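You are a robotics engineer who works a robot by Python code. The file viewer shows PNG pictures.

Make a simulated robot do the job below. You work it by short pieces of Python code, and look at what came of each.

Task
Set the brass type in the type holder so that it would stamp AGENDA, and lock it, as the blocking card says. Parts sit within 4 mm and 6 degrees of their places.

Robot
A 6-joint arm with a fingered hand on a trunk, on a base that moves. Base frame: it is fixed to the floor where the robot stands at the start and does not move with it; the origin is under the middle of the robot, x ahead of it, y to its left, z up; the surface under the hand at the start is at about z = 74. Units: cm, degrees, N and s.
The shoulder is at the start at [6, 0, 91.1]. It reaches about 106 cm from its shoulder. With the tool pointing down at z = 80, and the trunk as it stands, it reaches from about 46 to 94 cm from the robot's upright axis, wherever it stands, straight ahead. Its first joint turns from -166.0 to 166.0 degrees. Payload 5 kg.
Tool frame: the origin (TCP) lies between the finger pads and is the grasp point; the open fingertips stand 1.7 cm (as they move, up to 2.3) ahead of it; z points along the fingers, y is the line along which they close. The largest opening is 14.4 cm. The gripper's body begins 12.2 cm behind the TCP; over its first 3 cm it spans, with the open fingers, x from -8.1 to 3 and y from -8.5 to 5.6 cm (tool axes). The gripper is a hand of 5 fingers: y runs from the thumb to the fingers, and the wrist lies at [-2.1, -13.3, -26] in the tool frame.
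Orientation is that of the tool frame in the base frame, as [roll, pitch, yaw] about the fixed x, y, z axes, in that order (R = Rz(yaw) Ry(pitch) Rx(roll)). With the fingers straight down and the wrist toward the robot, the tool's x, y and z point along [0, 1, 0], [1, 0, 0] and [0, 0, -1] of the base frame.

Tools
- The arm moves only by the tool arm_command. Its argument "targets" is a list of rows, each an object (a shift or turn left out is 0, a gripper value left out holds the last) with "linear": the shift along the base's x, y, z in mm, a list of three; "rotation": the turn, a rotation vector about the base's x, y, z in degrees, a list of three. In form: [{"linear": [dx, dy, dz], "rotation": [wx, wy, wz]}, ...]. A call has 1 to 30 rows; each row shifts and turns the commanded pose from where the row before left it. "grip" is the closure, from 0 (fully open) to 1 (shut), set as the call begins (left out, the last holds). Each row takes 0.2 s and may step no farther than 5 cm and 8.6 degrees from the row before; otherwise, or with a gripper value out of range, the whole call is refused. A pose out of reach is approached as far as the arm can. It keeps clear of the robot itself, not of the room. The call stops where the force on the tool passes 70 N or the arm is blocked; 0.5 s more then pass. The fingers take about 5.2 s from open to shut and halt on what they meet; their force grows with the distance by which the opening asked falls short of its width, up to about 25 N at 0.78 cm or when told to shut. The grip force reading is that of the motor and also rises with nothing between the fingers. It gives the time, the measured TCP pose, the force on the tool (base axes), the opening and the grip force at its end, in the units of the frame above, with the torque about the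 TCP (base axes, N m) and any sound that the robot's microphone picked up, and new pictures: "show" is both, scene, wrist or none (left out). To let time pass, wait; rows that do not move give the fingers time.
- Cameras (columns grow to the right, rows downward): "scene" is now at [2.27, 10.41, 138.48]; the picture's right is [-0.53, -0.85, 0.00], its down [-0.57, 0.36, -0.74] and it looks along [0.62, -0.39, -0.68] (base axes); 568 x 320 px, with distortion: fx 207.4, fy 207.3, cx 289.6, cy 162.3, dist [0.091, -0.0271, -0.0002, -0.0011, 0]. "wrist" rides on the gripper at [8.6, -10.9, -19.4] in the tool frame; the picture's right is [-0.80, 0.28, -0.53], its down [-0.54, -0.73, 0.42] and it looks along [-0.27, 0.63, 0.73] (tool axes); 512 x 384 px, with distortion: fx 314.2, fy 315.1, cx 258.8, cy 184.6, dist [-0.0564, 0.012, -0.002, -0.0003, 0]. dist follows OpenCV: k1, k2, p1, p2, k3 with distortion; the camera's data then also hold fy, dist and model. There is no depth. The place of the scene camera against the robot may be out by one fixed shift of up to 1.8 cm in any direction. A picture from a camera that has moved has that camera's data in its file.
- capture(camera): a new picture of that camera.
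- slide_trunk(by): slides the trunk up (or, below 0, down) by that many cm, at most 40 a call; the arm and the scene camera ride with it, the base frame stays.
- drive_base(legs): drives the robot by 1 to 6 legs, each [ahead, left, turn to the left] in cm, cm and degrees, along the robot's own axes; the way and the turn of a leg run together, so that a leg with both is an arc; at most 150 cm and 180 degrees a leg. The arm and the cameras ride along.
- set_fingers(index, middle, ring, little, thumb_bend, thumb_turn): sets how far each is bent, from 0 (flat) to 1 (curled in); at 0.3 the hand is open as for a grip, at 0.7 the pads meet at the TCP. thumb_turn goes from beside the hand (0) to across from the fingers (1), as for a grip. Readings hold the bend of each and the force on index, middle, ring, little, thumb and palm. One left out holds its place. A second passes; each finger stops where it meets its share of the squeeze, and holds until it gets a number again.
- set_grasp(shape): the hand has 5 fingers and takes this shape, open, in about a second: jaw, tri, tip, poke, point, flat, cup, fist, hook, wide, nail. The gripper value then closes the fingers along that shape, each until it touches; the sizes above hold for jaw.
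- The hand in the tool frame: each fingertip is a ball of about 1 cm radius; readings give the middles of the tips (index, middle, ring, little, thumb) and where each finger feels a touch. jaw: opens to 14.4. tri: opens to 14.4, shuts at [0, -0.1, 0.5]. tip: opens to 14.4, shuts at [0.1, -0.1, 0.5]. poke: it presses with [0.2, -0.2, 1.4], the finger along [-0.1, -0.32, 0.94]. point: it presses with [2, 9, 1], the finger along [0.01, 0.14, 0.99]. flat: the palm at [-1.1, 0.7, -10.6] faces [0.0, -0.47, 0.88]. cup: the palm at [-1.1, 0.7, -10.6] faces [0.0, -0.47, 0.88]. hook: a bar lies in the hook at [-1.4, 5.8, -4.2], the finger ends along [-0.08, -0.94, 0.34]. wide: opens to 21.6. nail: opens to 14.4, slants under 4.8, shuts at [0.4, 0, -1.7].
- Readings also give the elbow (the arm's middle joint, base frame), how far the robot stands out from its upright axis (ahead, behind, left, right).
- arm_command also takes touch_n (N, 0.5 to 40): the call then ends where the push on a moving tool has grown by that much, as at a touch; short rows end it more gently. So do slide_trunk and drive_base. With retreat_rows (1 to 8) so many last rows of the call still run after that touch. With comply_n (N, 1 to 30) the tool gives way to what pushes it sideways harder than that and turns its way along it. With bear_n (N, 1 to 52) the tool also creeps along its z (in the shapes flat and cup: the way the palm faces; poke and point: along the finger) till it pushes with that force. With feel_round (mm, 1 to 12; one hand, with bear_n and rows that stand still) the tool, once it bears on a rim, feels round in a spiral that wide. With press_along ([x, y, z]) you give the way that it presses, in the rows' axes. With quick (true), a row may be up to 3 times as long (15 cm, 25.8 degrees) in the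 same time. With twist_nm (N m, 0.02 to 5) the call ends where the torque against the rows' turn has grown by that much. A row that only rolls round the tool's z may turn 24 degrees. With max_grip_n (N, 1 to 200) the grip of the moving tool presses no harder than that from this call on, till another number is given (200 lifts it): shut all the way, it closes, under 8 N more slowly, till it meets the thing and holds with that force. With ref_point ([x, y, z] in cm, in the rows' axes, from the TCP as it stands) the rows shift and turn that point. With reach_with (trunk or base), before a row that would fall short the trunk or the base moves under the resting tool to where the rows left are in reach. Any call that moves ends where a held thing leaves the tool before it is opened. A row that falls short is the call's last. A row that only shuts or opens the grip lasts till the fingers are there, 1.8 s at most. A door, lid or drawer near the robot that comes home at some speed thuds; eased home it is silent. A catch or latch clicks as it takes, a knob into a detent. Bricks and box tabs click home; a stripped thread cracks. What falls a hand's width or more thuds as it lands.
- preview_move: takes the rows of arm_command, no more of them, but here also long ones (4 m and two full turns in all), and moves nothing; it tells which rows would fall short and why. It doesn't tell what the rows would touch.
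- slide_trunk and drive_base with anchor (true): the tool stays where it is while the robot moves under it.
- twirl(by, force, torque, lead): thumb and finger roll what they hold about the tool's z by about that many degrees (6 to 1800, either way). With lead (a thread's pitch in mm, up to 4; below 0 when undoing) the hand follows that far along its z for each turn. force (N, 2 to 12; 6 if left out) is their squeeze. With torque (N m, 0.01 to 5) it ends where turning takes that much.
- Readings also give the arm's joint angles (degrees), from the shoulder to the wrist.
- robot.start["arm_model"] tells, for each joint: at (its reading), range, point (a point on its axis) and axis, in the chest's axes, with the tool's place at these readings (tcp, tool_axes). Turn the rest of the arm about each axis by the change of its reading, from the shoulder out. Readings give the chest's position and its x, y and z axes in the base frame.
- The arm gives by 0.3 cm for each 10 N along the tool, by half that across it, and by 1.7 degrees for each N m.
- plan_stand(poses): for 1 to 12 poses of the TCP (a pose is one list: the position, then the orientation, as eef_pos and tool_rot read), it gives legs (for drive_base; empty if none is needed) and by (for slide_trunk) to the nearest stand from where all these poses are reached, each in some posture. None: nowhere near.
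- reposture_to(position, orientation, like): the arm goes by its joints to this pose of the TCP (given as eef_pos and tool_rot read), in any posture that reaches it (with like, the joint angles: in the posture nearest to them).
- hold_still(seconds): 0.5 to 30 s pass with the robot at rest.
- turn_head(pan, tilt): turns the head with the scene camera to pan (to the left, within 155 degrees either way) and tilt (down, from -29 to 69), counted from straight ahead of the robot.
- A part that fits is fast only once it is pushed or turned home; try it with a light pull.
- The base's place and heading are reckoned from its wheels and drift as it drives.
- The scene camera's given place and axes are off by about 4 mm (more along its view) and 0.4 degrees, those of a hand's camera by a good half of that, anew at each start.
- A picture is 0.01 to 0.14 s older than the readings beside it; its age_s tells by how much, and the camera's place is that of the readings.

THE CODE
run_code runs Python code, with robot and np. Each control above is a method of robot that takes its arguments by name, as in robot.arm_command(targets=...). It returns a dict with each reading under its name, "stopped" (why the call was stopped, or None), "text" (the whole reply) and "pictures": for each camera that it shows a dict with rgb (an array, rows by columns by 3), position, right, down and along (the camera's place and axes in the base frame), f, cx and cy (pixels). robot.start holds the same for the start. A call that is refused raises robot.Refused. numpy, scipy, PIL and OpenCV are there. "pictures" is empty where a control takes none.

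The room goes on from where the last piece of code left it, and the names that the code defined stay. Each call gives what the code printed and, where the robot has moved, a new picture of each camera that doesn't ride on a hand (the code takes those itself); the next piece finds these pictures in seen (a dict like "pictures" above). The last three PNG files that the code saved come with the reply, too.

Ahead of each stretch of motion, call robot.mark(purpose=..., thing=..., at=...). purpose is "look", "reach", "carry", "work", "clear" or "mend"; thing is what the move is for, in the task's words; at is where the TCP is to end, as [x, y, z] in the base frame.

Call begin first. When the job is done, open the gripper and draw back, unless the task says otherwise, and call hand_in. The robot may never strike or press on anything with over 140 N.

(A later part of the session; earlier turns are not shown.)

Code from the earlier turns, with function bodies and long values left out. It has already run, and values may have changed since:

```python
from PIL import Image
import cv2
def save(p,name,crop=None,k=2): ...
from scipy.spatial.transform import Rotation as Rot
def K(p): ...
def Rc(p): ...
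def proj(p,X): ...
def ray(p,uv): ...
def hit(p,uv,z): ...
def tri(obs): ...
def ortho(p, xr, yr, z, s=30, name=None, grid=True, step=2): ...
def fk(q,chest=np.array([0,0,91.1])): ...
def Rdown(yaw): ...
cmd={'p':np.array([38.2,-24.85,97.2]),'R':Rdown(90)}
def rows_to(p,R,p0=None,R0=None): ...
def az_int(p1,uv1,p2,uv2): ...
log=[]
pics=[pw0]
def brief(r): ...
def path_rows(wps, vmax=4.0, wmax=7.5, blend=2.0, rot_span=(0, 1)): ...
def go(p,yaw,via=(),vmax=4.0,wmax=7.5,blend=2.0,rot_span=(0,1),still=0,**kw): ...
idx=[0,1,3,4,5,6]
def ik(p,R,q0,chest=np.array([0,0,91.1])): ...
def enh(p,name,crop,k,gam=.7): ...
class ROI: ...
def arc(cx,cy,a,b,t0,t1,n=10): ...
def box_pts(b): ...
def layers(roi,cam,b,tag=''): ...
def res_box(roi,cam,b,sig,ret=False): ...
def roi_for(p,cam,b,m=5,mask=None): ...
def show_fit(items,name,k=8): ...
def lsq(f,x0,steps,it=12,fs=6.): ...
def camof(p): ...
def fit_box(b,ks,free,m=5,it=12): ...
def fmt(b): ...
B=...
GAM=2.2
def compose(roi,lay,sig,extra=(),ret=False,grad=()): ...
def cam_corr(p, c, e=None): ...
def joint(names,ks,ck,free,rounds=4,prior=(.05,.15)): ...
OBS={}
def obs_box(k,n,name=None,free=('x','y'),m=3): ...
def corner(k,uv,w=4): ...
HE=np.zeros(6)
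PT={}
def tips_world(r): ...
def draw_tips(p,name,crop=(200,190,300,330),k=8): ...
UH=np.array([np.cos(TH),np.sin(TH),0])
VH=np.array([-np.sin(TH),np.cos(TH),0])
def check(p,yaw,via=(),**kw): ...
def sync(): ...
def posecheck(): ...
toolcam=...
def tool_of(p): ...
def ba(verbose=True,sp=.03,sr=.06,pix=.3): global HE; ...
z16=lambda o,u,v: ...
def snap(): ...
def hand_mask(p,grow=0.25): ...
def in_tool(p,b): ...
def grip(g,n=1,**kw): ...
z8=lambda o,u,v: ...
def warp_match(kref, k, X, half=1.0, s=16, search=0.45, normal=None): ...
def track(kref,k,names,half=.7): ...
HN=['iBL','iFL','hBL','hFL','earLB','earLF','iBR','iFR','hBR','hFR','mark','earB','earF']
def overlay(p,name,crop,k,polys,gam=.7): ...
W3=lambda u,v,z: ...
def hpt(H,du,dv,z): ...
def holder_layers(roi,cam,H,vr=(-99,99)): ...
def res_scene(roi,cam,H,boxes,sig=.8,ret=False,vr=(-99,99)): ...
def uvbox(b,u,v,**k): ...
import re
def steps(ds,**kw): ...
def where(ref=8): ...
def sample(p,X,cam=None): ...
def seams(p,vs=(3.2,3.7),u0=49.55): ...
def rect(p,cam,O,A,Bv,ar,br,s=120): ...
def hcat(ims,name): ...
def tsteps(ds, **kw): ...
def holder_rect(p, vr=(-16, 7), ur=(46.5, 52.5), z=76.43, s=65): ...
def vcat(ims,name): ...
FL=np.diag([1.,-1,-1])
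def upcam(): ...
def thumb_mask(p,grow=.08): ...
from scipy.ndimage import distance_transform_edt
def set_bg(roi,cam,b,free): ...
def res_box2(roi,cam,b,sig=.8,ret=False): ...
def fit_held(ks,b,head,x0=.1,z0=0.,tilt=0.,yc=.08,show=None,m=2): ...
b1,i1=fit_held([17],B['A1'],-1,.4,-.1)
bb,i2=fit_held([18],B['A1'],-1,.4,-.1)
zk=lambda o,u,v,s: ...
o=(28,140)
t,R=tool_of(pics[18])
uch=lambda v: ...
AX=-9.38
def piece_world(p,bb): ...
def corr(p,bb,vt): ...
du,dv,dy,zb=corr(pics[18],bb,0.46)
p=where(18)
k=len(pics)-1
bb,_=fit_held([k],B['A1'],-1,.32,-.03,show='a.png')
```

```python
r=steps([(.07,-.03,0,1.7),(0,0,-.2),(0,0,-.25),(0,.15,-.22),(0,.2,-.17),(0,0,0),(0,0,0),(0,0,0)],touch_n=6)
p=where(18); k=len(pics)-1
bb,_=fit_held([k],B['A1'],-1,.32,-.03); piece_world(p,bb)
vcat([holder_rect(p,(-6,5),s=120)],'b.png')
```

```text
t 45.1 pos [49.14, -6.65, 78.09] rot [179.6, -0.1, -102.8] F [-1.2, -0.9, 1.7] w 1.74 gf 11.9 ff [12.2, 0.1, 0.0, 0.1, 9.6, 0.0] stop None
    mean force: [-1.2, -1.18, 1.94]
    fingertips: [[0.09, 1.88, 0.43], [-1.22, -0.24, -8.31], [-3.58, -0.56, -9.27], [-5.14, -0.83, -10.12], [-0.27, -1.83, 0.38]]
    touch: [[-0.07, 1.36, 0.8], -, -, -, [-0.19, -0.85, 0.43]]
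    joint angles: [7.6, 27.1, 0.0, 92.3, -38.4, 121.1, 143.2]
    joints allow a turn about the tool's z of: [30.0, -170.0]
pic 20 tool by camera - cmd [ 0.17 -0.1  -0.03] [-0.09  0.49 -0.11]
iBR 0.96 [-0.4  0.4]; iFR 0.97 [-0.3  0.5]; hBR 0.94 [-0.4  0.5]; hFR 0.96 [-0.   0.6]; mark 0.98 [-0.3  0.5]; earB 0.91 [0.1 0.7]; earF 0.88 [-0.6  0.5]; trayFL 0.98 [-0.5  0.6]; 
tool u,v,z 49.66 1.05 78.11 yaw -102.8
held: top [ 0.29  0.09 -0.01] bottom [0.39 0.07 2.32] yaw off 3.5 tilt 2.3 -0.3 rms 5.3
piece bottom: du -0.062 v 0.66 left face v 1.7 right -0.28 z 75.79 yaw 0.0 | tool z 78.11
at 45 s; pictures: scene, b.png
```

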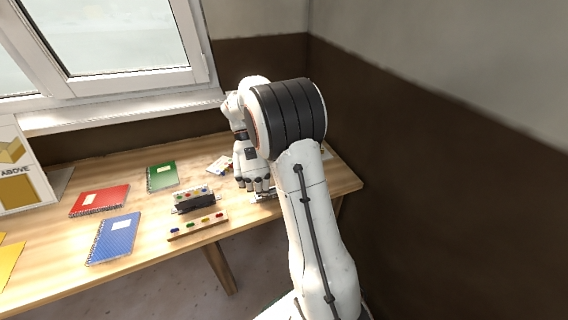

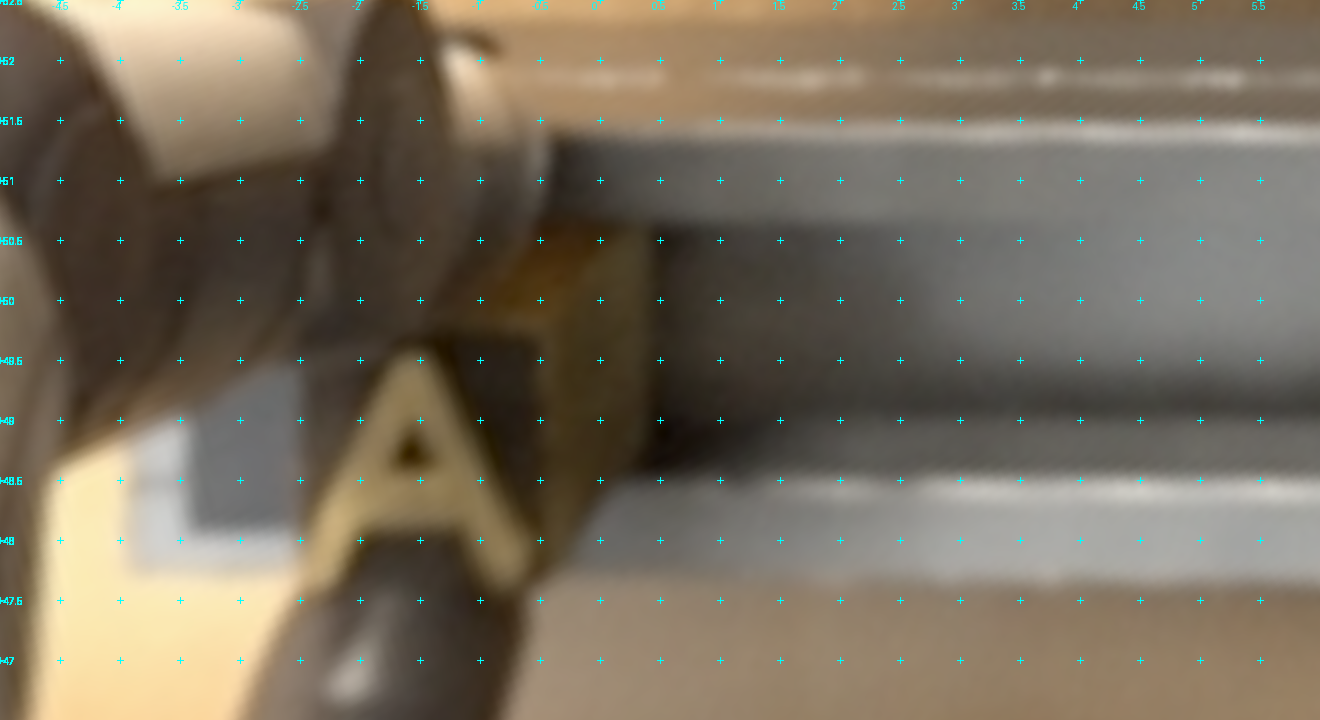

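```python
robot.mark(purpose='clear',thing='brass type A',at=[49.1,-6.6,81])
r=grip(0.79)
p=where(18); k=len(pics)-1
vcat([holder_rect(p,(-6,5),s=120,z=77.58)],'b.png')
```

```text
t 46.6 pos [49.18, -6.56, 78.02] rot [179.7, -0.2, -102.9] F [0.2, 0.0, -0.6] w 3.08 gf 0.1 ff [0.0, 0.0, 0.0, 0.0, 0.0, 0.0] stop None
    mean force: [-0.38, -0.35, 0.38]
    fingertips: [[0.01, 2.5, 0.59], [-1.29, -0.47, -7.07], [-3.62, -0.87, -8.09], [-5.2, -1.1, -9.09], [0.01, -2.61, 0.37]]
    joint angles: [7.6, 27.1, 0.0, 92.3, -38.2, 120.8, 143.3]
    joints allow a turn about the tool's z of: [30.0, -170.0]
pic 21 tool by camera - cmd [ 0.2  -0.11  0.07] [-0.11  0.39 -0.25]
iBR 0.95 [-0.3 -1.5]; iFR 0.97 [-0.2 -1.4]; hBR 0.97 [-0.6 -1.5]; hFR 0.95 [-0.1 -1.4]; mark 0.97 [-0.2 -1.3]; earB 0.93 [-0.3 -1.3]; earF 0.87 [-0.7 -1.4]; trayFL 0.98 [-0.6 -0.4]; 
tool u,v,z 49.73 1.08 78.12 yaw -103.0
at 47 s; pictures: scene, b.png
```

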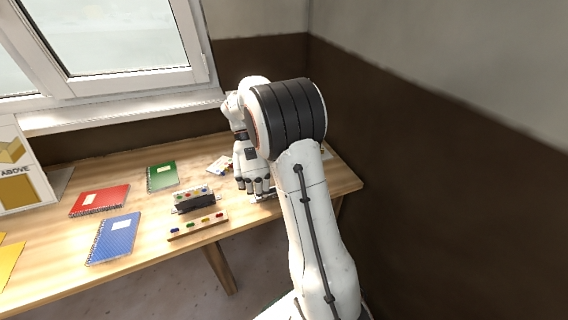

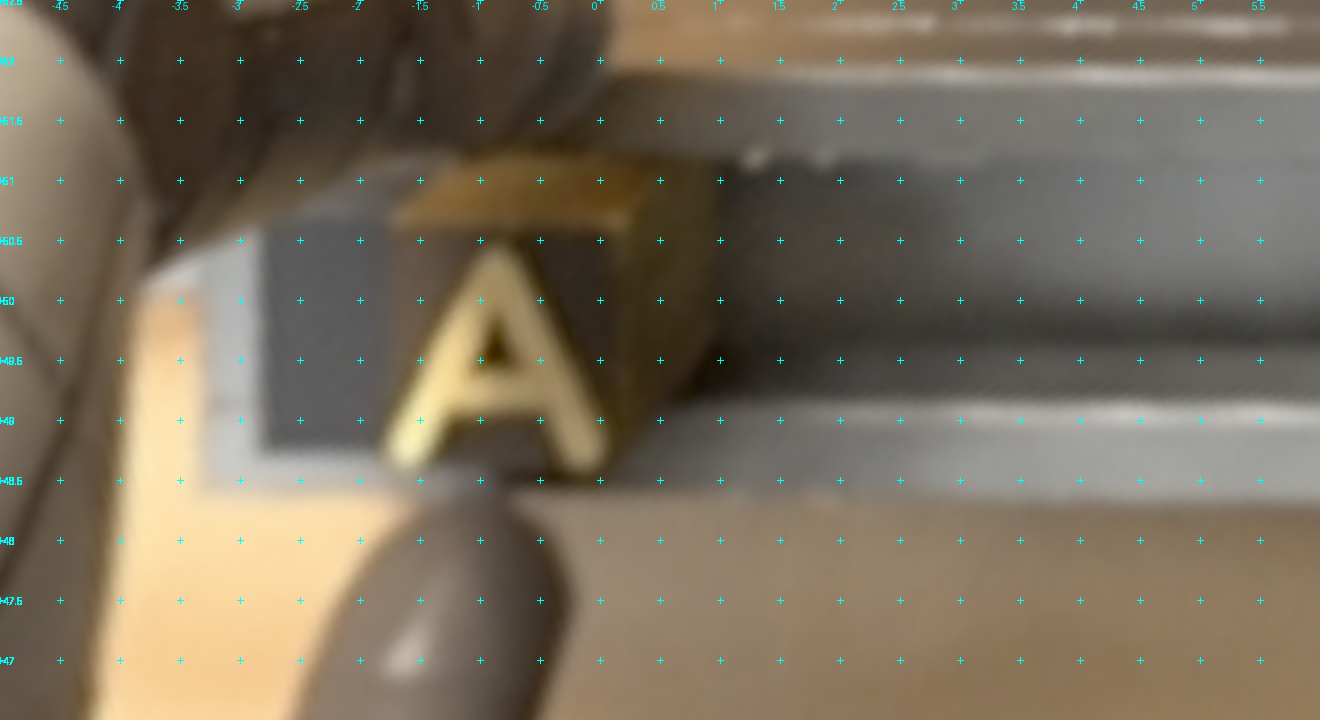

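```python
def Rhand(yaw,lean=0,nod=0): return Rdown(yaw)*Rot.from_euler('x',nod,degrees=True)*Rot.from_euler('y',-lean,degrees=True)   # lean>0: the wrist goes toward the tool's +x
cmd['yaw']=float(cmd['R'].as_euler('xyz',degrees=True)[2]); cmd['lean']=0.; cmd['nod']=0.
def cur_yaw():
    y=cmd['R'].as_matrix()[:,1]; a=np.degrees(np.arctan2(y[0],-y[1])); return a
def plan(p,yaw,via=(),lean=0,nod=0,vmax=4.,wmax=7.,blend=1.5,rot_span=(0,1)):
    P=[cmd['p']]+[np.array(w,float) for w in via]+[np.array(p,float)]; pts=[P[0]]
    for i in range(1,len(P)-1):
        a=P[i-1]-P[i];b=P[i+1]-P[i];la=np.linalg.norm(a);lb=np.linalg.norm(b)
        A=P[i]+a/la*min(blend,la*.5);Bq=P[i]+b/lb*min(blend*1.5,lb*.5)
        for t in np.linspace(0,1,9): pts.append((1-t)**2*A+2*t*(1-t)*P[i]+t*t*Bq)
    pts=np.array(pts+[P[-1]]); s=np.r_[0,np.cumsum(np.linalg.norm(np.diff(pts,axis=0),axis=1)+1e-9)]; L=s[-1]
    a0=np.array([cur_yaw(),cmd['lean'],cmd['nod']]); da=np.array([yaw,lean,nod])-a0
    u=np.linspace(0,1,600); fr=np.clip((u-rot_span[0])/(rot_span[1]-rot_span[0]),0,1)
    um=(u[1:]+u[:-1])/2*L; vloc=np.minimum(vmax,1.0+np.minimum(um,L-um)*.7); fm=(fr[1:]+fr[:-1])/2; A_=np.linalg.norm(da); wloc=np.minimum(wmax,3+np.minimum(fm,1-fm)*A_*.6)
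    cost=np.r_[0,np.cumsum(np.maximum(np.diff(u)*L/vloc,np.diff(fr)*A_/wloc)+1e-9)]; n=max(1,int(np.ceil(cost[-1])))
    uu=np.interp(np.linspace(0,cost[-1],n+1),cost,u); ff=np.interp(uu,u,fr)
    Q=np.stack([np.interp(uu*L,s,pts[:,k]) for k in range(3)],1); Rs=[Rhand(*(a0+da*f)) for f in ff]
    rows=[{'linear':((Q[i+1]-Q[i])*10).tolist(),'rotation':(Rs[i+1]*Rs[i].inv()).as_rotvec(degrees=True).tolist()} for i in range(n)]
    txt=robot.preview_move(targets=rows[:30])['text'].split('\n')[0] if n<=30 else robot.preview_move(targets=[{'linear':((Q[min(i+2,n)]-Q[i])*10).tolist(),'rotation':(Rs[min(i+2,n)]*Rs[i].inv()).as_rotvec(degrees=True).tolist()} for i in range(0,n,2)])['text'].split('\n')[0]
    q=np.array(log[-1]['joint angles']); ch=np.array([0,0,log[-1]['chest position'][2]]); QQ=[q[idx]]; vm=[]
    for Pp,Rr in zip(Q[1:],Rs[1:]):
        q,e=ik(Pp,Rr,q,ch); QQ.append(q[idx]); pt=fk(q,ch)[2]
        hand=Rr.apply([[-8.2,4,-7],[-8.2,-5,-18],[-4,5.8,-7],[3.4,5.8,-7],[3.4,-7.4,-8],[8.6+3,-10.9-2,-19.4]])+Pp
        vm.append([(pt@VH).min()+39.2,(hand@VH).min()+39.2])
    QQ=np.array(QQ); print(n,'rows;',txt,'| q end',QQ[-1].round(0),'max step',np.abs(np.diff(QQ,axis=0)).max(0).round(0),'min q5',QQ[:,4].min().round(0),'wall gap',np.min(vm,0))
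    return dict(rows=rows,p=np.array(p,float),R=Rs[-1],lean=lean,nod=nod,ok='every row' in txt)
def run(pl,still=3,**kw):
    assert pl['ok']; rows=pl['rows']+[{}]*still
    parts=[rows] if len(rows)<=30 else [rows[:len(rows)-30],rows[len(rows)-30:]] if len(rows)<=33 else [rows[:30],rows[30:]]
    for part in parts:
        r=robot.arm_command(targets=part,**kw); log.append(r)
        if r['stopped']: break
    brief(r)
    if r['stopped']: cmd['p']=np.array(r['eef_pos']); cmd['R']=Rot.from_euler('xyz',r['tool_rot'],degrees=True)
    else: cmd.update(p=pl['p'],R=pl['R'],lean=pl['lean'],nod=pl['nod'])
    return r
def see(names,crop=(130,130,330,340),add=True):
    p=snap(); k=len(pics)-1; enh(p,'a.png',crop,5,.7); items=[]; out={}
    for n in names:
        b=B[n]
        for m in (5,2): b,e,it=fit_box(b,[k],['x','y','phi'],m=m)
        X,ya=in_tool(p,b); print(n,'moved',np.array([b['x']-B[n]['x'],b['y']-B[n]['y'],b['phi']-B[n]['phi']]),'rms',round(e,1),'in tool',X,round(ya,1)); items+=it; out[n]=b
    show_fit(items,'b.png',5); return p,out
sync(); a=B['D']; tgt=np.array([a['x']-.15,a['y']+.05,79.3]); print(tgt)
pl=plan(tgt,a['phi']-90,via=[cmd['p']+[0,0,3.2],tgt+[-.5,1,1.5]],rot_span=(.06,.96),wmax=8.2)
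robot.mark(purpose='reach',thing='brass type D',at=[a['x'],a['y'],77.1])
r=run(pl); p,o=see(['D','W','C'])
```

```text
[ 63.01 -31.37  79.3 ]
27 rows; every row is in reach | q end [ 37.  22.  98.  27.  39. -70.] max step [ 3.  3.  4. 17.  8. 25.] min q5 25.0 wall gap [14.62  9.42]
t 52.9 pos [63.14, -31.28, 79.35] rot [-179.9, 0.0, 86.6] F [-0.4, 0.2, 0.5] w 3.07 gf 0.1 ff [0.0, 0.1, 0.1, 0.0, 0.0, 0.0] stop None
    mean force: [-0.11, -0.07, -0.09]
    fingertips: [[0.01, 2.5, 0.59], [-1.12, -0.56, -6.69], [-3.65, -0.94, -7.79], [-5.17, -1.14, -8.78], [0.01, -2.61, 0.37]]
    joint angles: [36.7, 22.0, 0.0, 97.8, 26.6, 39.0, -69.5]
    joints allow a turn about the tool's z of: [10.0, -90.0]
pic 22 tool by camera - cmd [ 0.12  0.05 -0.07] [ 0.03  0.07 -0.11]
D moved [-0.07 -0.03  0.92] rms 6.4 in tool [-0.14 -0.03  2.15] 1.0
W moved [-0.08 -0.09 -1.61] rms 4.3 in tool [ 4.18 -0.05  2.4 ] 81.6
C moved [-0.05 -0.06  2.16] rms 15.6 in tool [7.48 0.39 2.25] -4.2
at 53 s; pictures: scene, a.png, b.png
```

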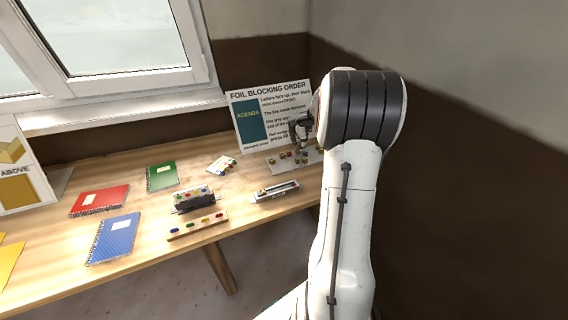

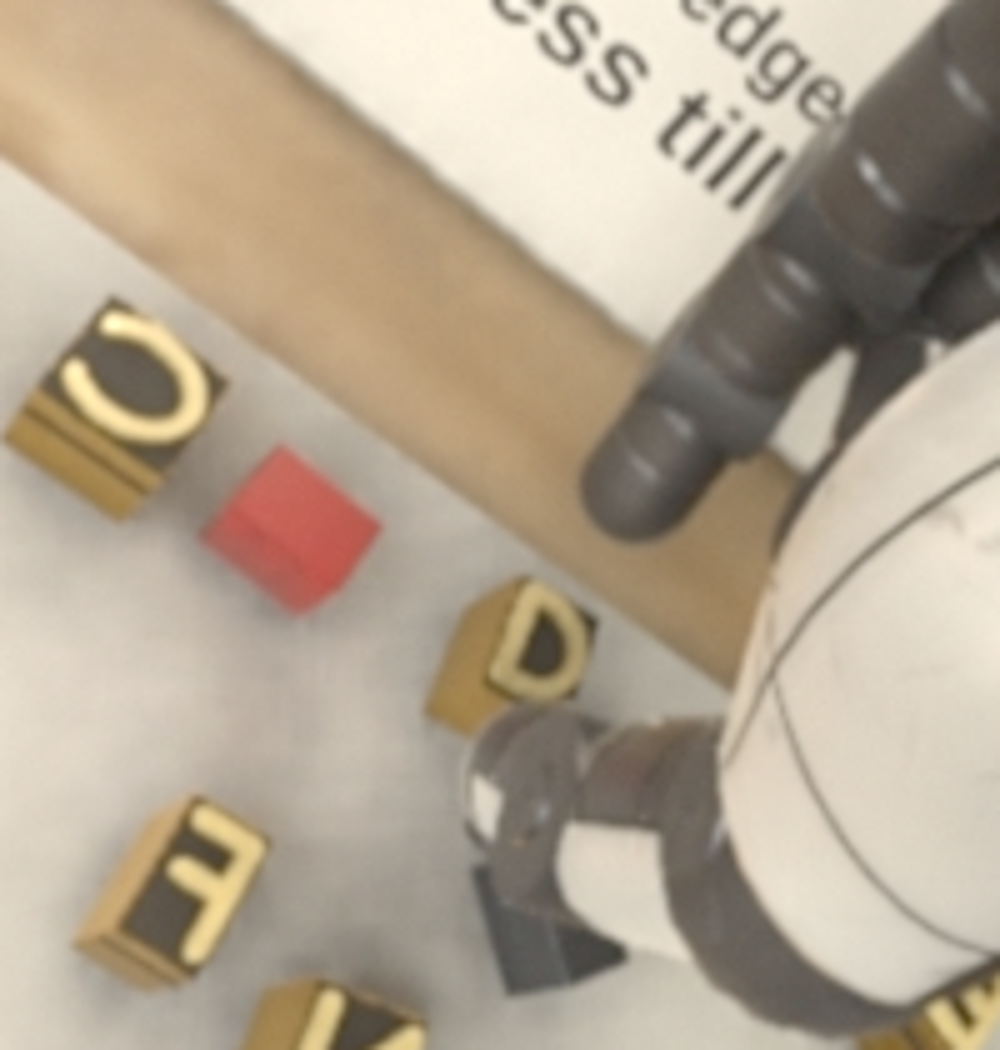

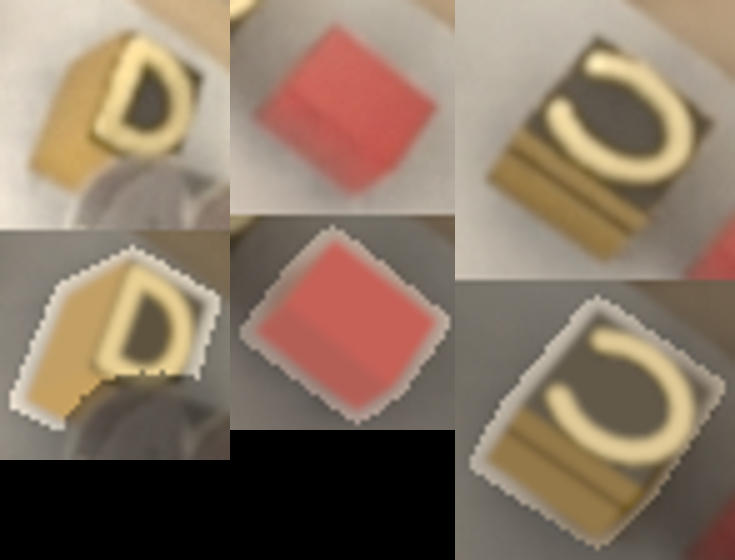

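```python
r=tsteps([(-.05,-.02,-.6,.4),(0,0,-.7),(0,0,-.6),(0,0,-.32),(0,0,0)],touch_n=6)
p,o=see(['D','W'])
X,ya=in_tool(p,o['D'])
if not r['stopped'] and abs(X[0])<.4 and abs(X[1])<.3 and -.3<X[2]<.22:
    r=grip(1.0,max_grip_n=9); p=snap(); k=len(pics)-1; fit_held([k],B['D'],-1,X[0],0,show='c.png')
```

```text
t 54.2 pos [63.22, -31.37, 77.12] rot [-179.9, 0.1, 87.1] F [0.0, 0.5, -0.5] w 3.07 gf 0.1 ff [0.0, 0.0, 0.0, 0.0, 0.1, 0.1] stop None
    fingertips: [[0.01, 2.5, 0.59], [-1.12, -0.56, -6.69], [-3.65, -0.94, -7.79], [-5.17, -1.14, -8.78], [0.01, -2.61, 0.37]]
    joint angles: [36.9, 23.6, 0.0, 98.8, 29.9, 37.0, -72.7]
    joints allow a turn about the tool's z of: [10.0, -90.0]
pic 23 tool by camera - cmd [0.14 0.15 0.13] [ 0.06  0.04 -0.11]
D moved [0.12 0.   0.43] rms 8.9 in tool [-0.15  0.16  0.13] 0.1
W moved [ 0.12 -0.05 -1.46] rms 4.8 in tool [4.18 0.17 0.38] 81.3
t 55.7 pos [63.22, -31.37, 77.1] rot [-179.9, 0.1, 87.0] F [-0.2, 0.2, 0.5] w 1.94 gf 9.0 ff [8.0, 0.1, 0.0, 0.0, 7.7, 0.1] stop None
    mean force: [0.15, -0.04, -0.01]
    fingertips: [[0.02, 1.81, 0.5], [-1.29, -0.5, -7.62], [-3.51, -1.02, -8.56], [-5.16, -1.09, -9.48], [-0.01, -1.97, 0.39]]
    touch: [[0.08, 0.96, 0.51], -, -, -, [0.03, -1.09, 0.37]]
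    joint angles: [36.9, 23.6, 0.0, 98.8, 30.0, 37.0, -72.7]
    joints allow a turn about the tool's z of: [10.0, -90.0]
pic 24 tool by camera - cmd [0.14 0.15 0.12] [ 0.05  0.04 -0.13]
held: top [-0.2   0.08  0.26] bottom [-0.16  0.01  2.59] yaw off 0.3 tilt 1.0 -1.7 rms 4.2
at 56 s; pictures: scene, a.png, b.png, c.png
```

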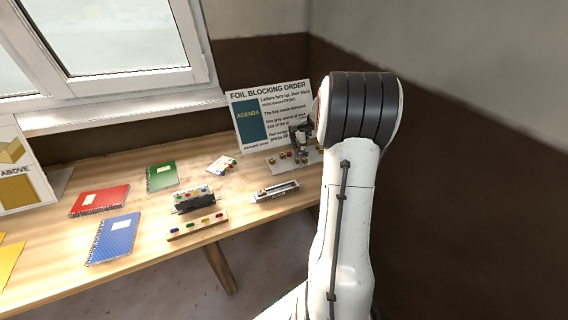

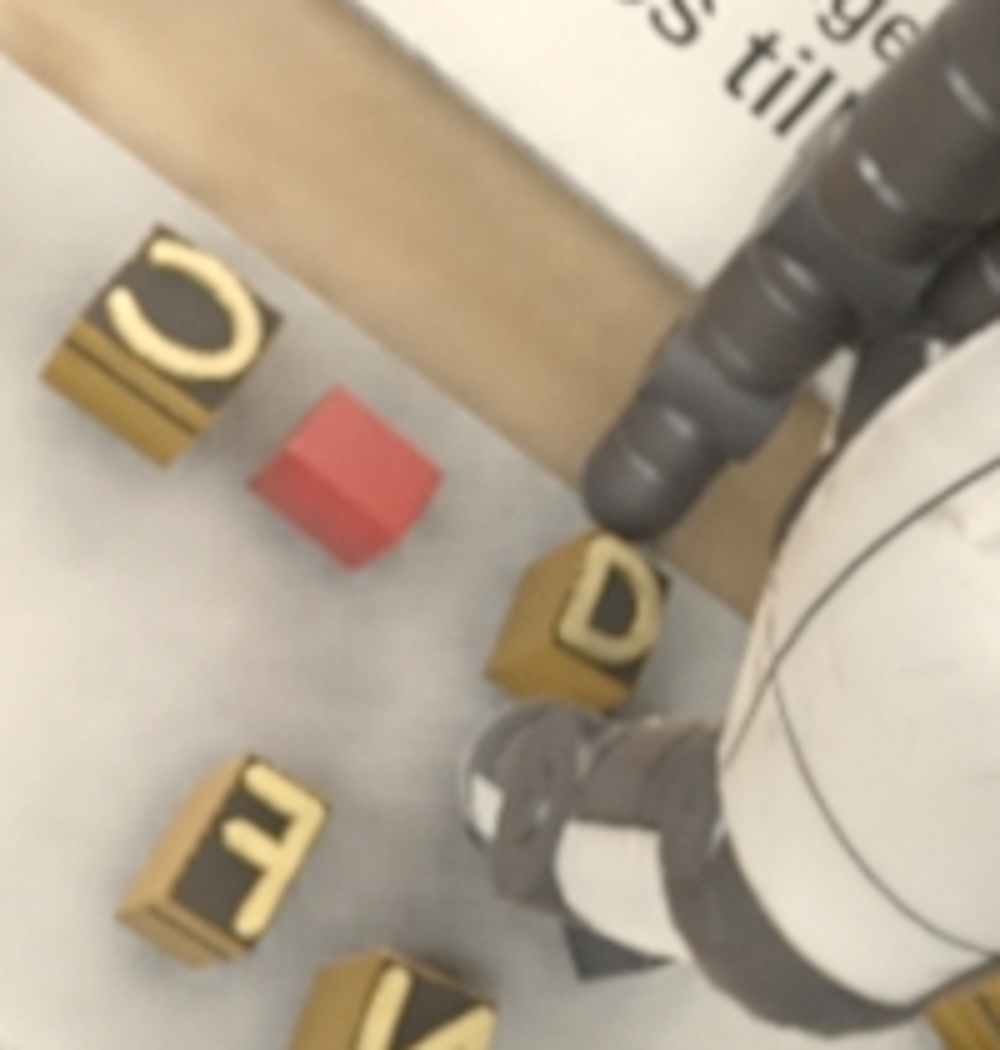

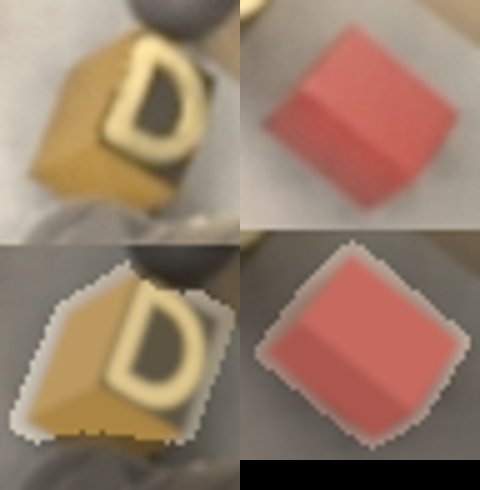

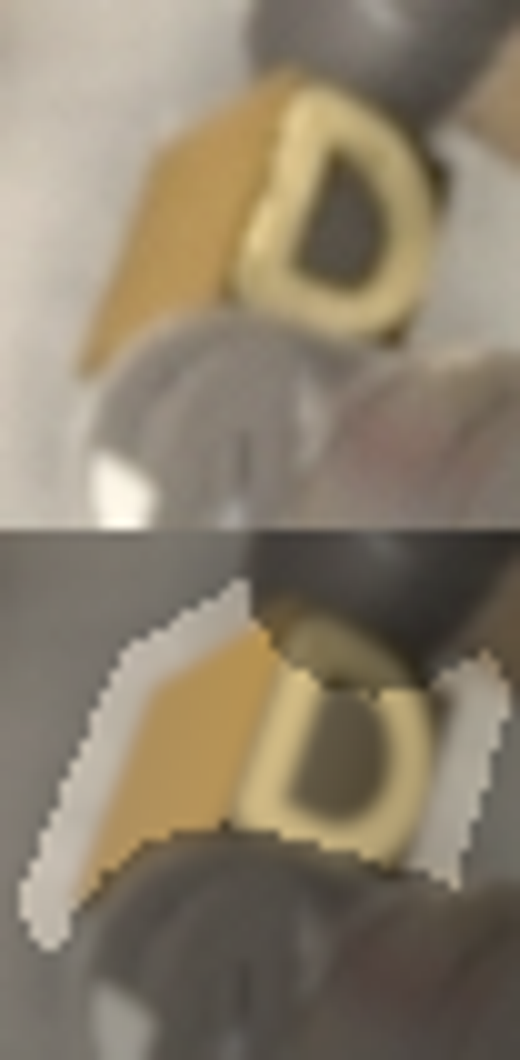

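```python
def yc_of(*rs):
    v=[]
    for r in rs:
        m=re.search(r'touch: \[\[([^\]]*)\].*\[([^\]]*)\]\]',r['text'])
        if m: v.append((float(m.group(1).split(',')[1])+float(m.group(2).split(',')[1]))/2)
        v.append((r['fingertips'][0][1]+r['fingertips'][4][1])/2+.04)
    return float(np.mean(v))
def carry(thing,u,v,yaw,z=79.4,lean=0,up=3.8,span=(.1,.9),via=None):
    tgt=W3(u,v,z); pl=plan(tgt,yaw,via=via or [cmd['p']+[0,0,up],W3(u,v,81.4)],rot_span=span,wmax=8.2,vmax=3.6,lean=lean,blend=1.1)
    robot.mark(purpose='carry',thing=thing,at=[float(tgt[0]),float(tgt[1]),78.05]); return run(pl)
def measure(n,head,vt,ref,x0=0.,rs=None,tilt=0):
    p=where(ref); k=len(pics)-1; yc=yc_of(*(rs or [log[-1]])); print('yc',round(yc,2))
    bb,_=fit_held([k],B[n],head,x0,0,yc=yc,show='a.png',tilt=tilt); c=corr(p,bb,vt); print('corr',np.array(c))
    vcat([holder_rect(p,(vt-5.5,vt+5.5),s=120)],'b.png'); return bb,c
g0_=log[-1]
r=carry('brass type D',49.33,-1.4,-99.6)
bb,c=measure('D',-1,-1.17,18,-.1,[g0_,r])
```

```text
28 rows; every row is in reach | q end [  9.  26.  93. -42. 122. 138.] max step [ 3.  3.  4. 17.  8. 25.] min q5 25.0 wall gap [14.48  9.34]
t 63.1 pos [48.59, -8.88, 79.46] rot [179.9, 0.1, -99.8] F [-0.1, 0.3, 0.0] w 1.95 gf 9.4 ff [7.9, 0.0, 0.0, 0.0, 7.9, 0.0] stop None
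    mean force: [0.01, 0.08, -1.23]
    fingertips: [[0.02, 1.81, 0.5], [-1.18, -0.34, -8.44], [-3.61, -0.67, -9.38], [-5.21, -0.83, -9.93], [0.09, -1.92, 0.47]]
    touch: [[0.03, 1.03, 0.46], -, -, -, [0.11, -1.09, 0.37]]
    joint angles: [9.3, 25.4, 0.0, 92.6, -42.2, 122.9, 137.8]
    joints allow a turn about the tool's z of: [40.0, -160.0]
pic 25 tool by camera - cmd [0.17 0.21 0.08] [ 0.04  0.12 -0.33]
iBR 0.95 [0.6 0.9]; iFR 0.97 [1.  1.2]; hBR 0.89 [0.3 0.3]; hFR 0.97 [1.2 1.3]; mark 0.97 [1.  1.2]; earB 0.93 [1.  1.2]; earF 0.84 [0.3 1.1]; trayFL 0.98 [0.8 0.8]; 
tool u,v,z 49.44 -1.23 79.49 yaw -99.9
yc -0.04
held: top [-0.08 -0.04  0.03] bottom [-0.08 -0.04  2.36] yaw off 2.0 tilt -0.0 0.1 rms 9.4
piece bottom: du -0.115 v -1.15 left face v -0.35 right -1.95 z 77.14 yaw 1.4 | tool z 79.49
corr [ 0.11 -0.02 -1.44 77.14]
at 63 s; pictures: scene, a.png, b.png
```

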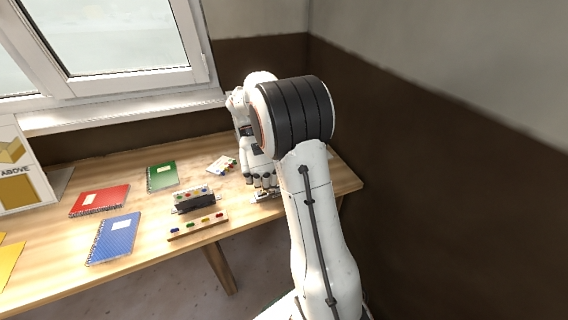

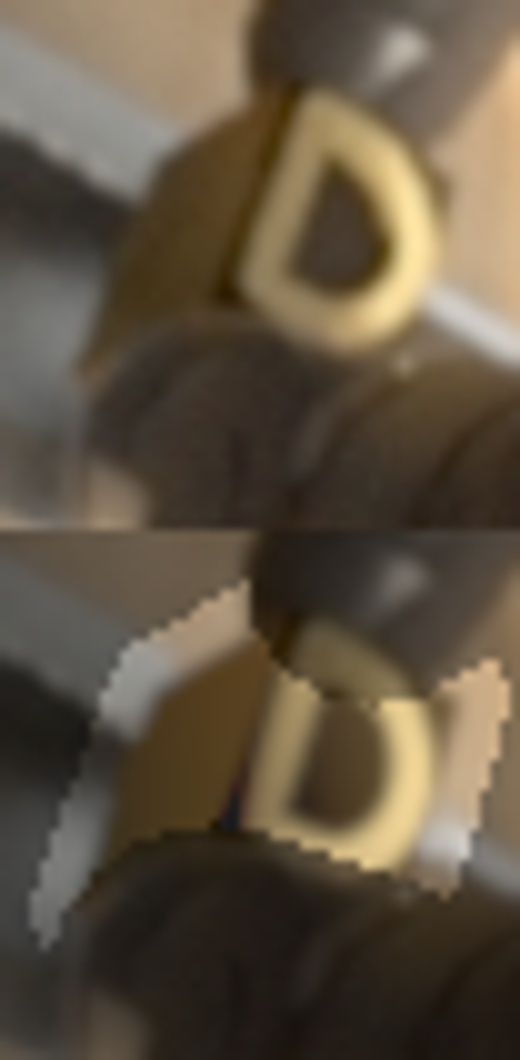

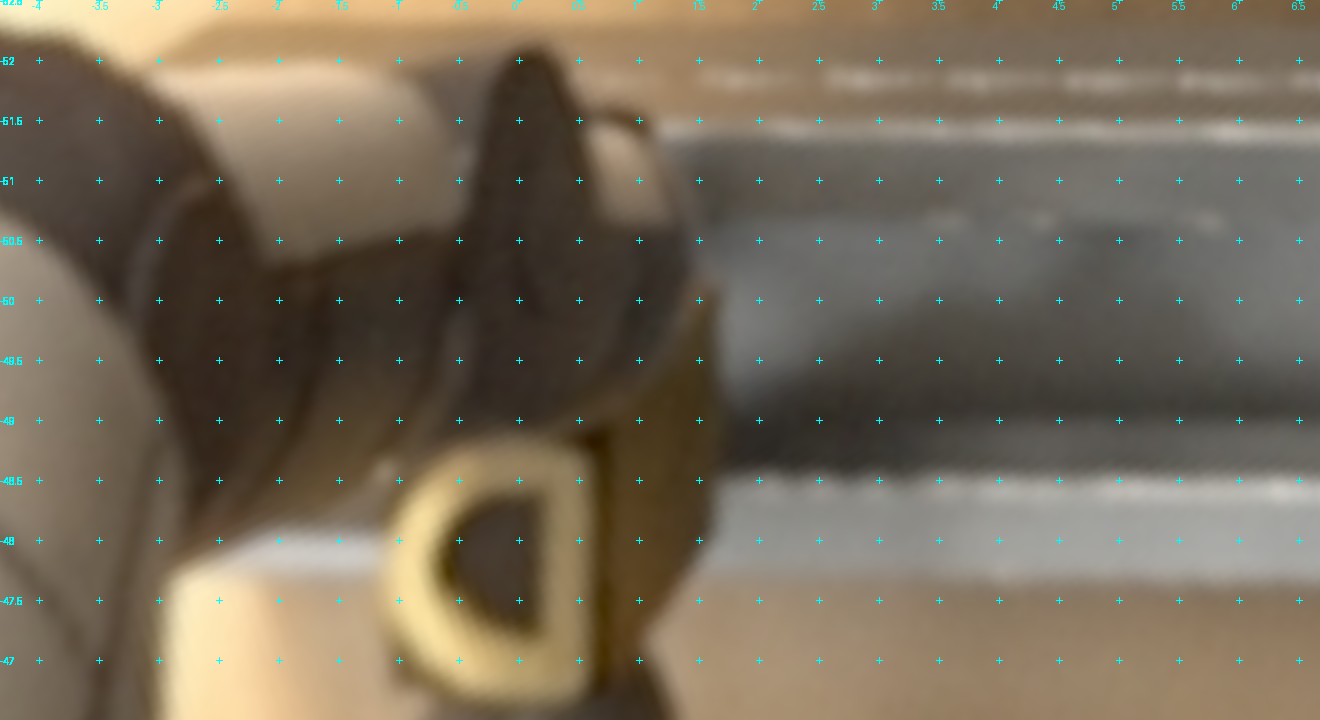

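```python
r=steps([(.04,-.02,-.25,-.5),(0,0,-.28),(0,0,0),(0,0,0)])
bb,c=measure('D',-1,-1.17,18,-.1,[g0_,log[-2],r])
if abs(c[0]-.07)<.07 and abs(c[2])<2:
    r=steps([((c[0]-.07)*.7,0,-.12),(0,0,-.3),(0,.1,-.25),(0,.16,-.16),(0,0,0),(0,0,0)],touch_n=6)
    bb,c=measure('D',-1,-.92,18,-.1,[g0_,log[-2]])
```

```text
t 64.1 pos [48.55, -8.91, 78.87] rot [179.7, 0.1, -100.2] F [0.0, 0.3, -0.4] w 1.95 gf 8.5 ff [7.9, 0.0, 0.0, 0.0, 8.0, 0.0] stop None
    mean force: [0.36, 0.25, -0.57]
    fingertips: [[0.02, 1.81, 0.5], [-1.18, -0.34, -8.44], [-3.61, -0.67, -9.38], [-5.21, -0.83, -9.93], [0.09, -1.92, 0.47]]
    touch: [[0.15, 1.03, 0.45], -, -, -, [0.14, -1.09, 0.4]]
    joint angles: [9.4, 25.9, 0.0, 92.8, -41.4, 121.9, 138.7]
    joints allow a turn about the tool's z of: [40.0, -160.0]
pic 26 tool by camera - cmd [0.04 0.1  0.05] [ 0.06  0.27 -0.21]
iBR 0.95 [ 0.4 -0.9]; iFR 0.98 [ 0.8 -0.6]; hBR 0.83 [-0.2 -1.4]; hFR 0.96 [ 0.9 -0.5]; mark 0.99 [ 0.7 -0.6]; earB 0.94 [ 0.7 -0.6]; earF 0.84 [-0.  -0.5]; trayFL 0.98 [ 0.8 -1. ]; 
tool u,v,z 49.45 -1.32 78.9 yaw -100.3
yc -0.03
held: top [-0.09 -0.04  0.04] bottom [-0.07 -0.04  2.37] yaw off 2.6 tilt 0.5 -0.0 rms 11.3
piece bottom: du -0.114 v -1.25 left face v -0.43 right -2.05 z 76.53 yaw 1.6 | tool z 78.9
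corr [ 0.11  0.08 -1.63 76.53]
t 65.5 pos [48.81, -8.77, 78.03] rot [179.8, 0.0, -100.3] F [-0.6, -2.1, -0.4] w 1.95 gf 9.4 ff [8.3, 0.0, 0.1, 0.0, 7.9, 0.0] stop None
    mean force: [-0.47, -0.89, 0.02]
    fingertips: [[0.02, 1.81, 0.5], [-1.18, -0.34, -8.44], [-3.61, -0.67, -9.38], [-5.21, -0.83, -9.93], [0.11, -2.05, 0.39]]
    touch: [[0.0, 1.09, 0.71], -, -, -, [0.17, -1.08, 0.41]]
    joint angles: [9.2, 26.5, 0.0, 93.2, -40.4, 120.4, 139.8]
    joints allow a turn about the tool's z of: [40.0, -160.0]
pic 27 tool by camera - cmd [0.03 0.12 0.09] [ 0.13  0.27 -0.29]
iBR 0.94 [ 1.5 -1.2]; iFR 0.98 [ 1.9 -0.7]; hBR 0.88 [ 0.6 -1.6]; hFR 0.97 [ 2.  -0.7]; mark 0.99 [ 1.7 -0.7]; earB 0.95 [ 1.8 -1. ]; earF 0.86 [ 1.1 -0.7]; trayFL 0.97 [ 1.7 -1.1]; 
tool u,v,z 49.47 -1.08 78.06 yaw -100.4
yc -0.04
held: top [-0.12 -0.04  0.11] bottom [-0.24 -0.2   2.43] yaw off -5.4 tilt -3.2 -3.8 rms 11.2
piece bottom: du 0.079 v -0.84 left face v 0.05 right -1.85 z 75.62 yaw -6.4 | tool z 78.06
corr [-0.05 -0.1   6.41 75.62]
at 66 s; pictures: scene, a.png, b.png
```

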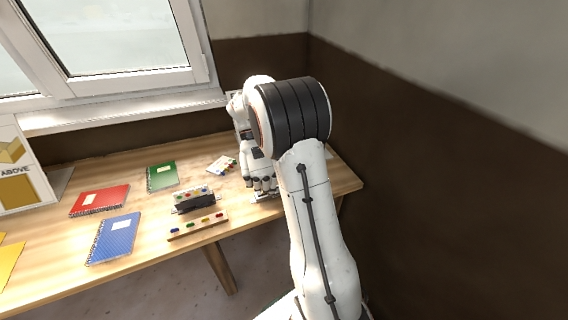

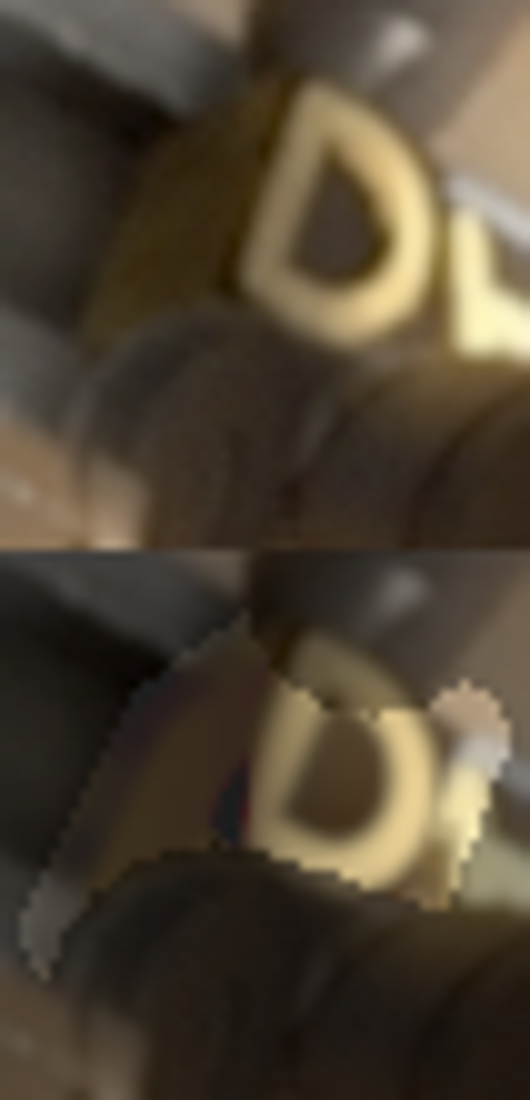

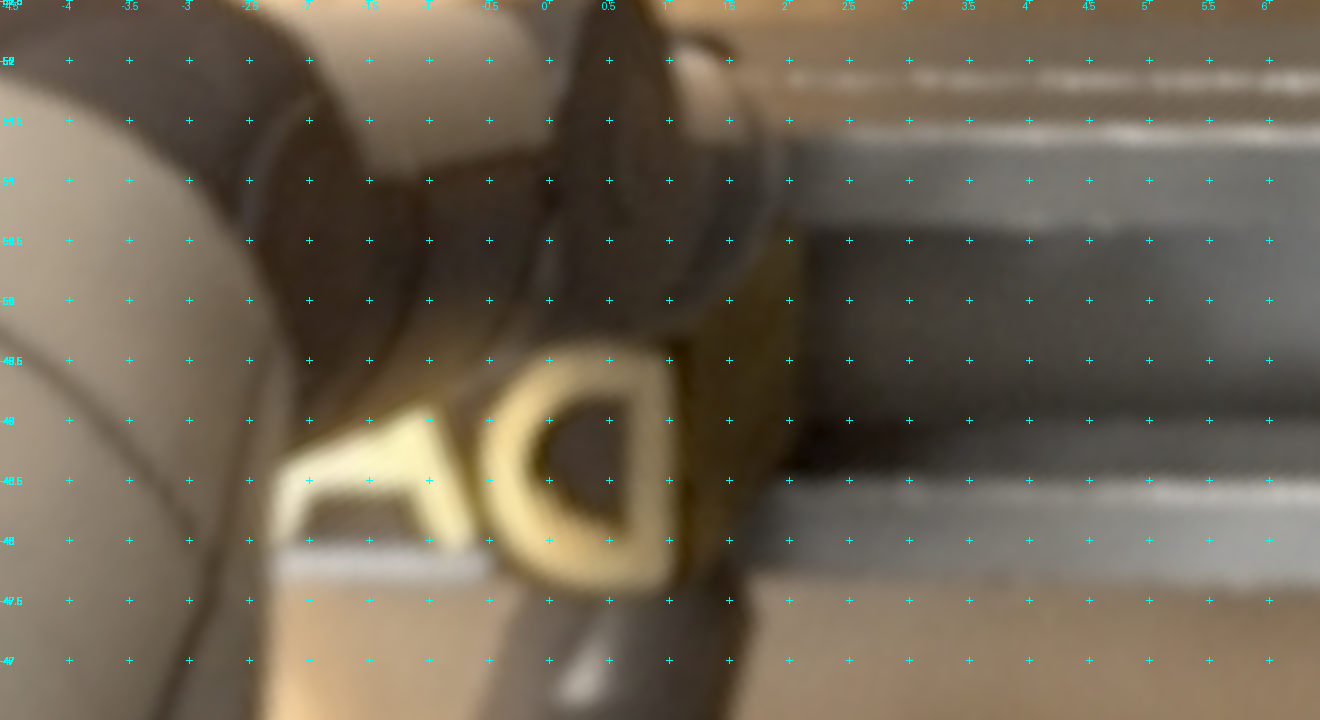

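```python
def release(thing,ref,vt,g=.79):
    robot.mark(purpose='clear',thing=thing,at=(cmd['p']+[0,0,3]).tolist())
    r=grip(g); p=where(ref); vcat([holder_rect(p,(vt-5.5,vt+5.5),s=120,z=77.58)],'b.png'); return p
p=release('brass type D',18,-1)
sync(); a=B['N']; tgt=np.array([a['x']-.12,a['y']-.05,79.3])
pl=plan(tgt-[0,0,2.3],a['phi']-270,via=[cmd['p']+[0,0,3.2],tgt+[-.5,1,1.5]],rot_span=(.1,.9))
pl=plan(tgt,a['phi']-270,via=[cmd['p']+[0,0,3.2],tgt+[-.5,1,1.5]],rot_span=(.1,.9))
```

```text
t 67.0 pos [48.81, -8.73, 78.05] rot [179.7, 0.0, -100.3] F [0.7, -0.1, 0.2] w 3.06 gf 0.1 ff [0.0, 0.0, 0.0, 0.0, 0.0, 0.1] stop None
    mean force: [0.04, -0.2, -0.28]
    fingertips: [[0.18, 2.47, 0.64], [-1.21, -0.48, -7.08], [-3.63, -0.91, -8.21], [-5.11, -1.09, -9.24], [0.1, -2.56, 0.37]]
    joint angles: [9.2, 26.5, 0.0, 93.2, -40.4, 120.4, 139.8]
    joints allow a turn about the tool's z of: [40.0, -160.0]
pic 28 tool by camera - cmd [0.03 0.16 0.1 ] [ 0.16  0.23 -0.34]
iBR 0.95 [ 1.2 -1.1]; iFR 0.98 [ 1.5 -0.7]; hBR 0.87 [ 0.4 -1.5]; hFR 0.97 [ 1.7 -0.6]; mark 0.98 [ 1.4 -0.7]; earB 0.93 [ 1.6 -0.9]; earF 0.89 [ 0.7 -0.5]; trayFL 0.97 [ 1.5 -1.1]; 
tool u,v,z 49.46 -1.03 78.08 yaw -100.4
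9 rows; every row is in reach | q end [ 24.  49.  58. -66. 137. 105.] max step [3. 5. 8. 5. 4. 7.] min q5 120.0 wall gap [21.21  8.17]
9 rows; every row is in reach | q end [ 24.  48.  56. -70. 141. 101.] max step [3. 4. 7. 5. 4. 7.] min q5 120.0 wall gap [21.21  8.17]
at 67 s; pictures: scene, b.png
```

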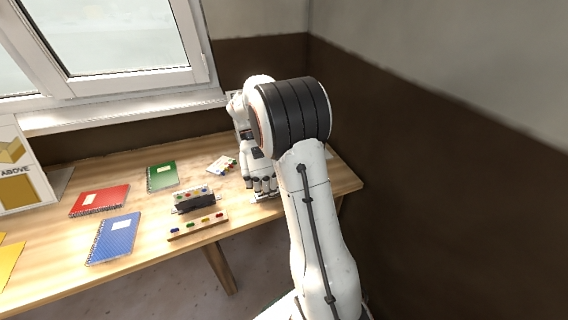

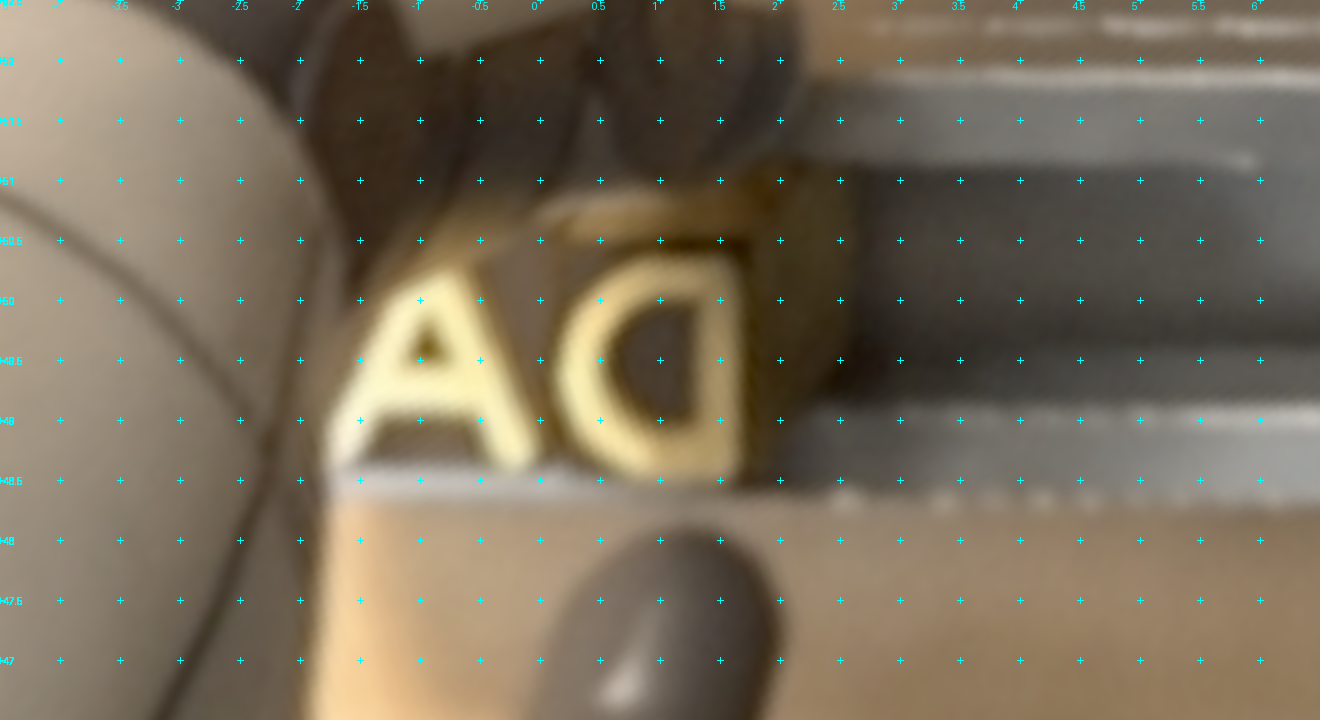

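```python
robot.mark(purpose='reach',thing='brass type N',at=[a['x'],a['y'],77.1])
B['A2'].update(x=57.35,y=-40.8,phi=78,z1=77.06,z0=74.73); PT.pop('A2',None)
for key in [q for q in OBS if q[1]=='A2']: OBS[(key[0],'A2old')]=OBS.pop(key)
r=run(pl); p,o=see(['N','A2','E','S2b'],crop=(60,130,320,340))
```

```text
t 69.6 pos [56.12, -30.54, 79.34] rot [-180.0, 0.1, -90.7] F [0.0, -0.5, 0.0] w 3.06 gf 0.0 ff [0.1, 0.0, 0.1, 0.0, 0.1, 0.1] stop None
    mean force: [0.07, -0.24, -0.48]
    fingertips: [[0.18, 2.47, 0.64], [-1.25, -0.52, -6.72], [-3.56, -0.94, -7.76], [-5.14, -1.17, -8.8], [0.1, -2.56, 0.37]]
    joint angles: [24.2, 47.8, 0.0, 56.7, -69.2, 140.9, 101.2]
    joints allow a turn about the tool's z of: [70.0, -130.0]
pic 29 tool by camera - cmd [ 0.01  0.13 -0.02] [ 0.13 -0.05  0.03]
N moved [ 0.04  0.1  -0.89] rms 10.3 in tool [-0.02 -0.15  2.21] -0.9
A2 moved [ 0.42  0.19 -2.26] rms 9.5 in tool [10.15 -1.67  2.2 ] 76.4
E moved [0.06 0.14 0.91] rms 11.6 in tool [10.29 -4.97  2.16] -30.4
S2b moved [ 0.24 -0.05 -0.28] rms 8.1 in tool [ 2.87 -3.8   2.41] 42.6
at 70 s; pictures: scene, a.png, b.png
```

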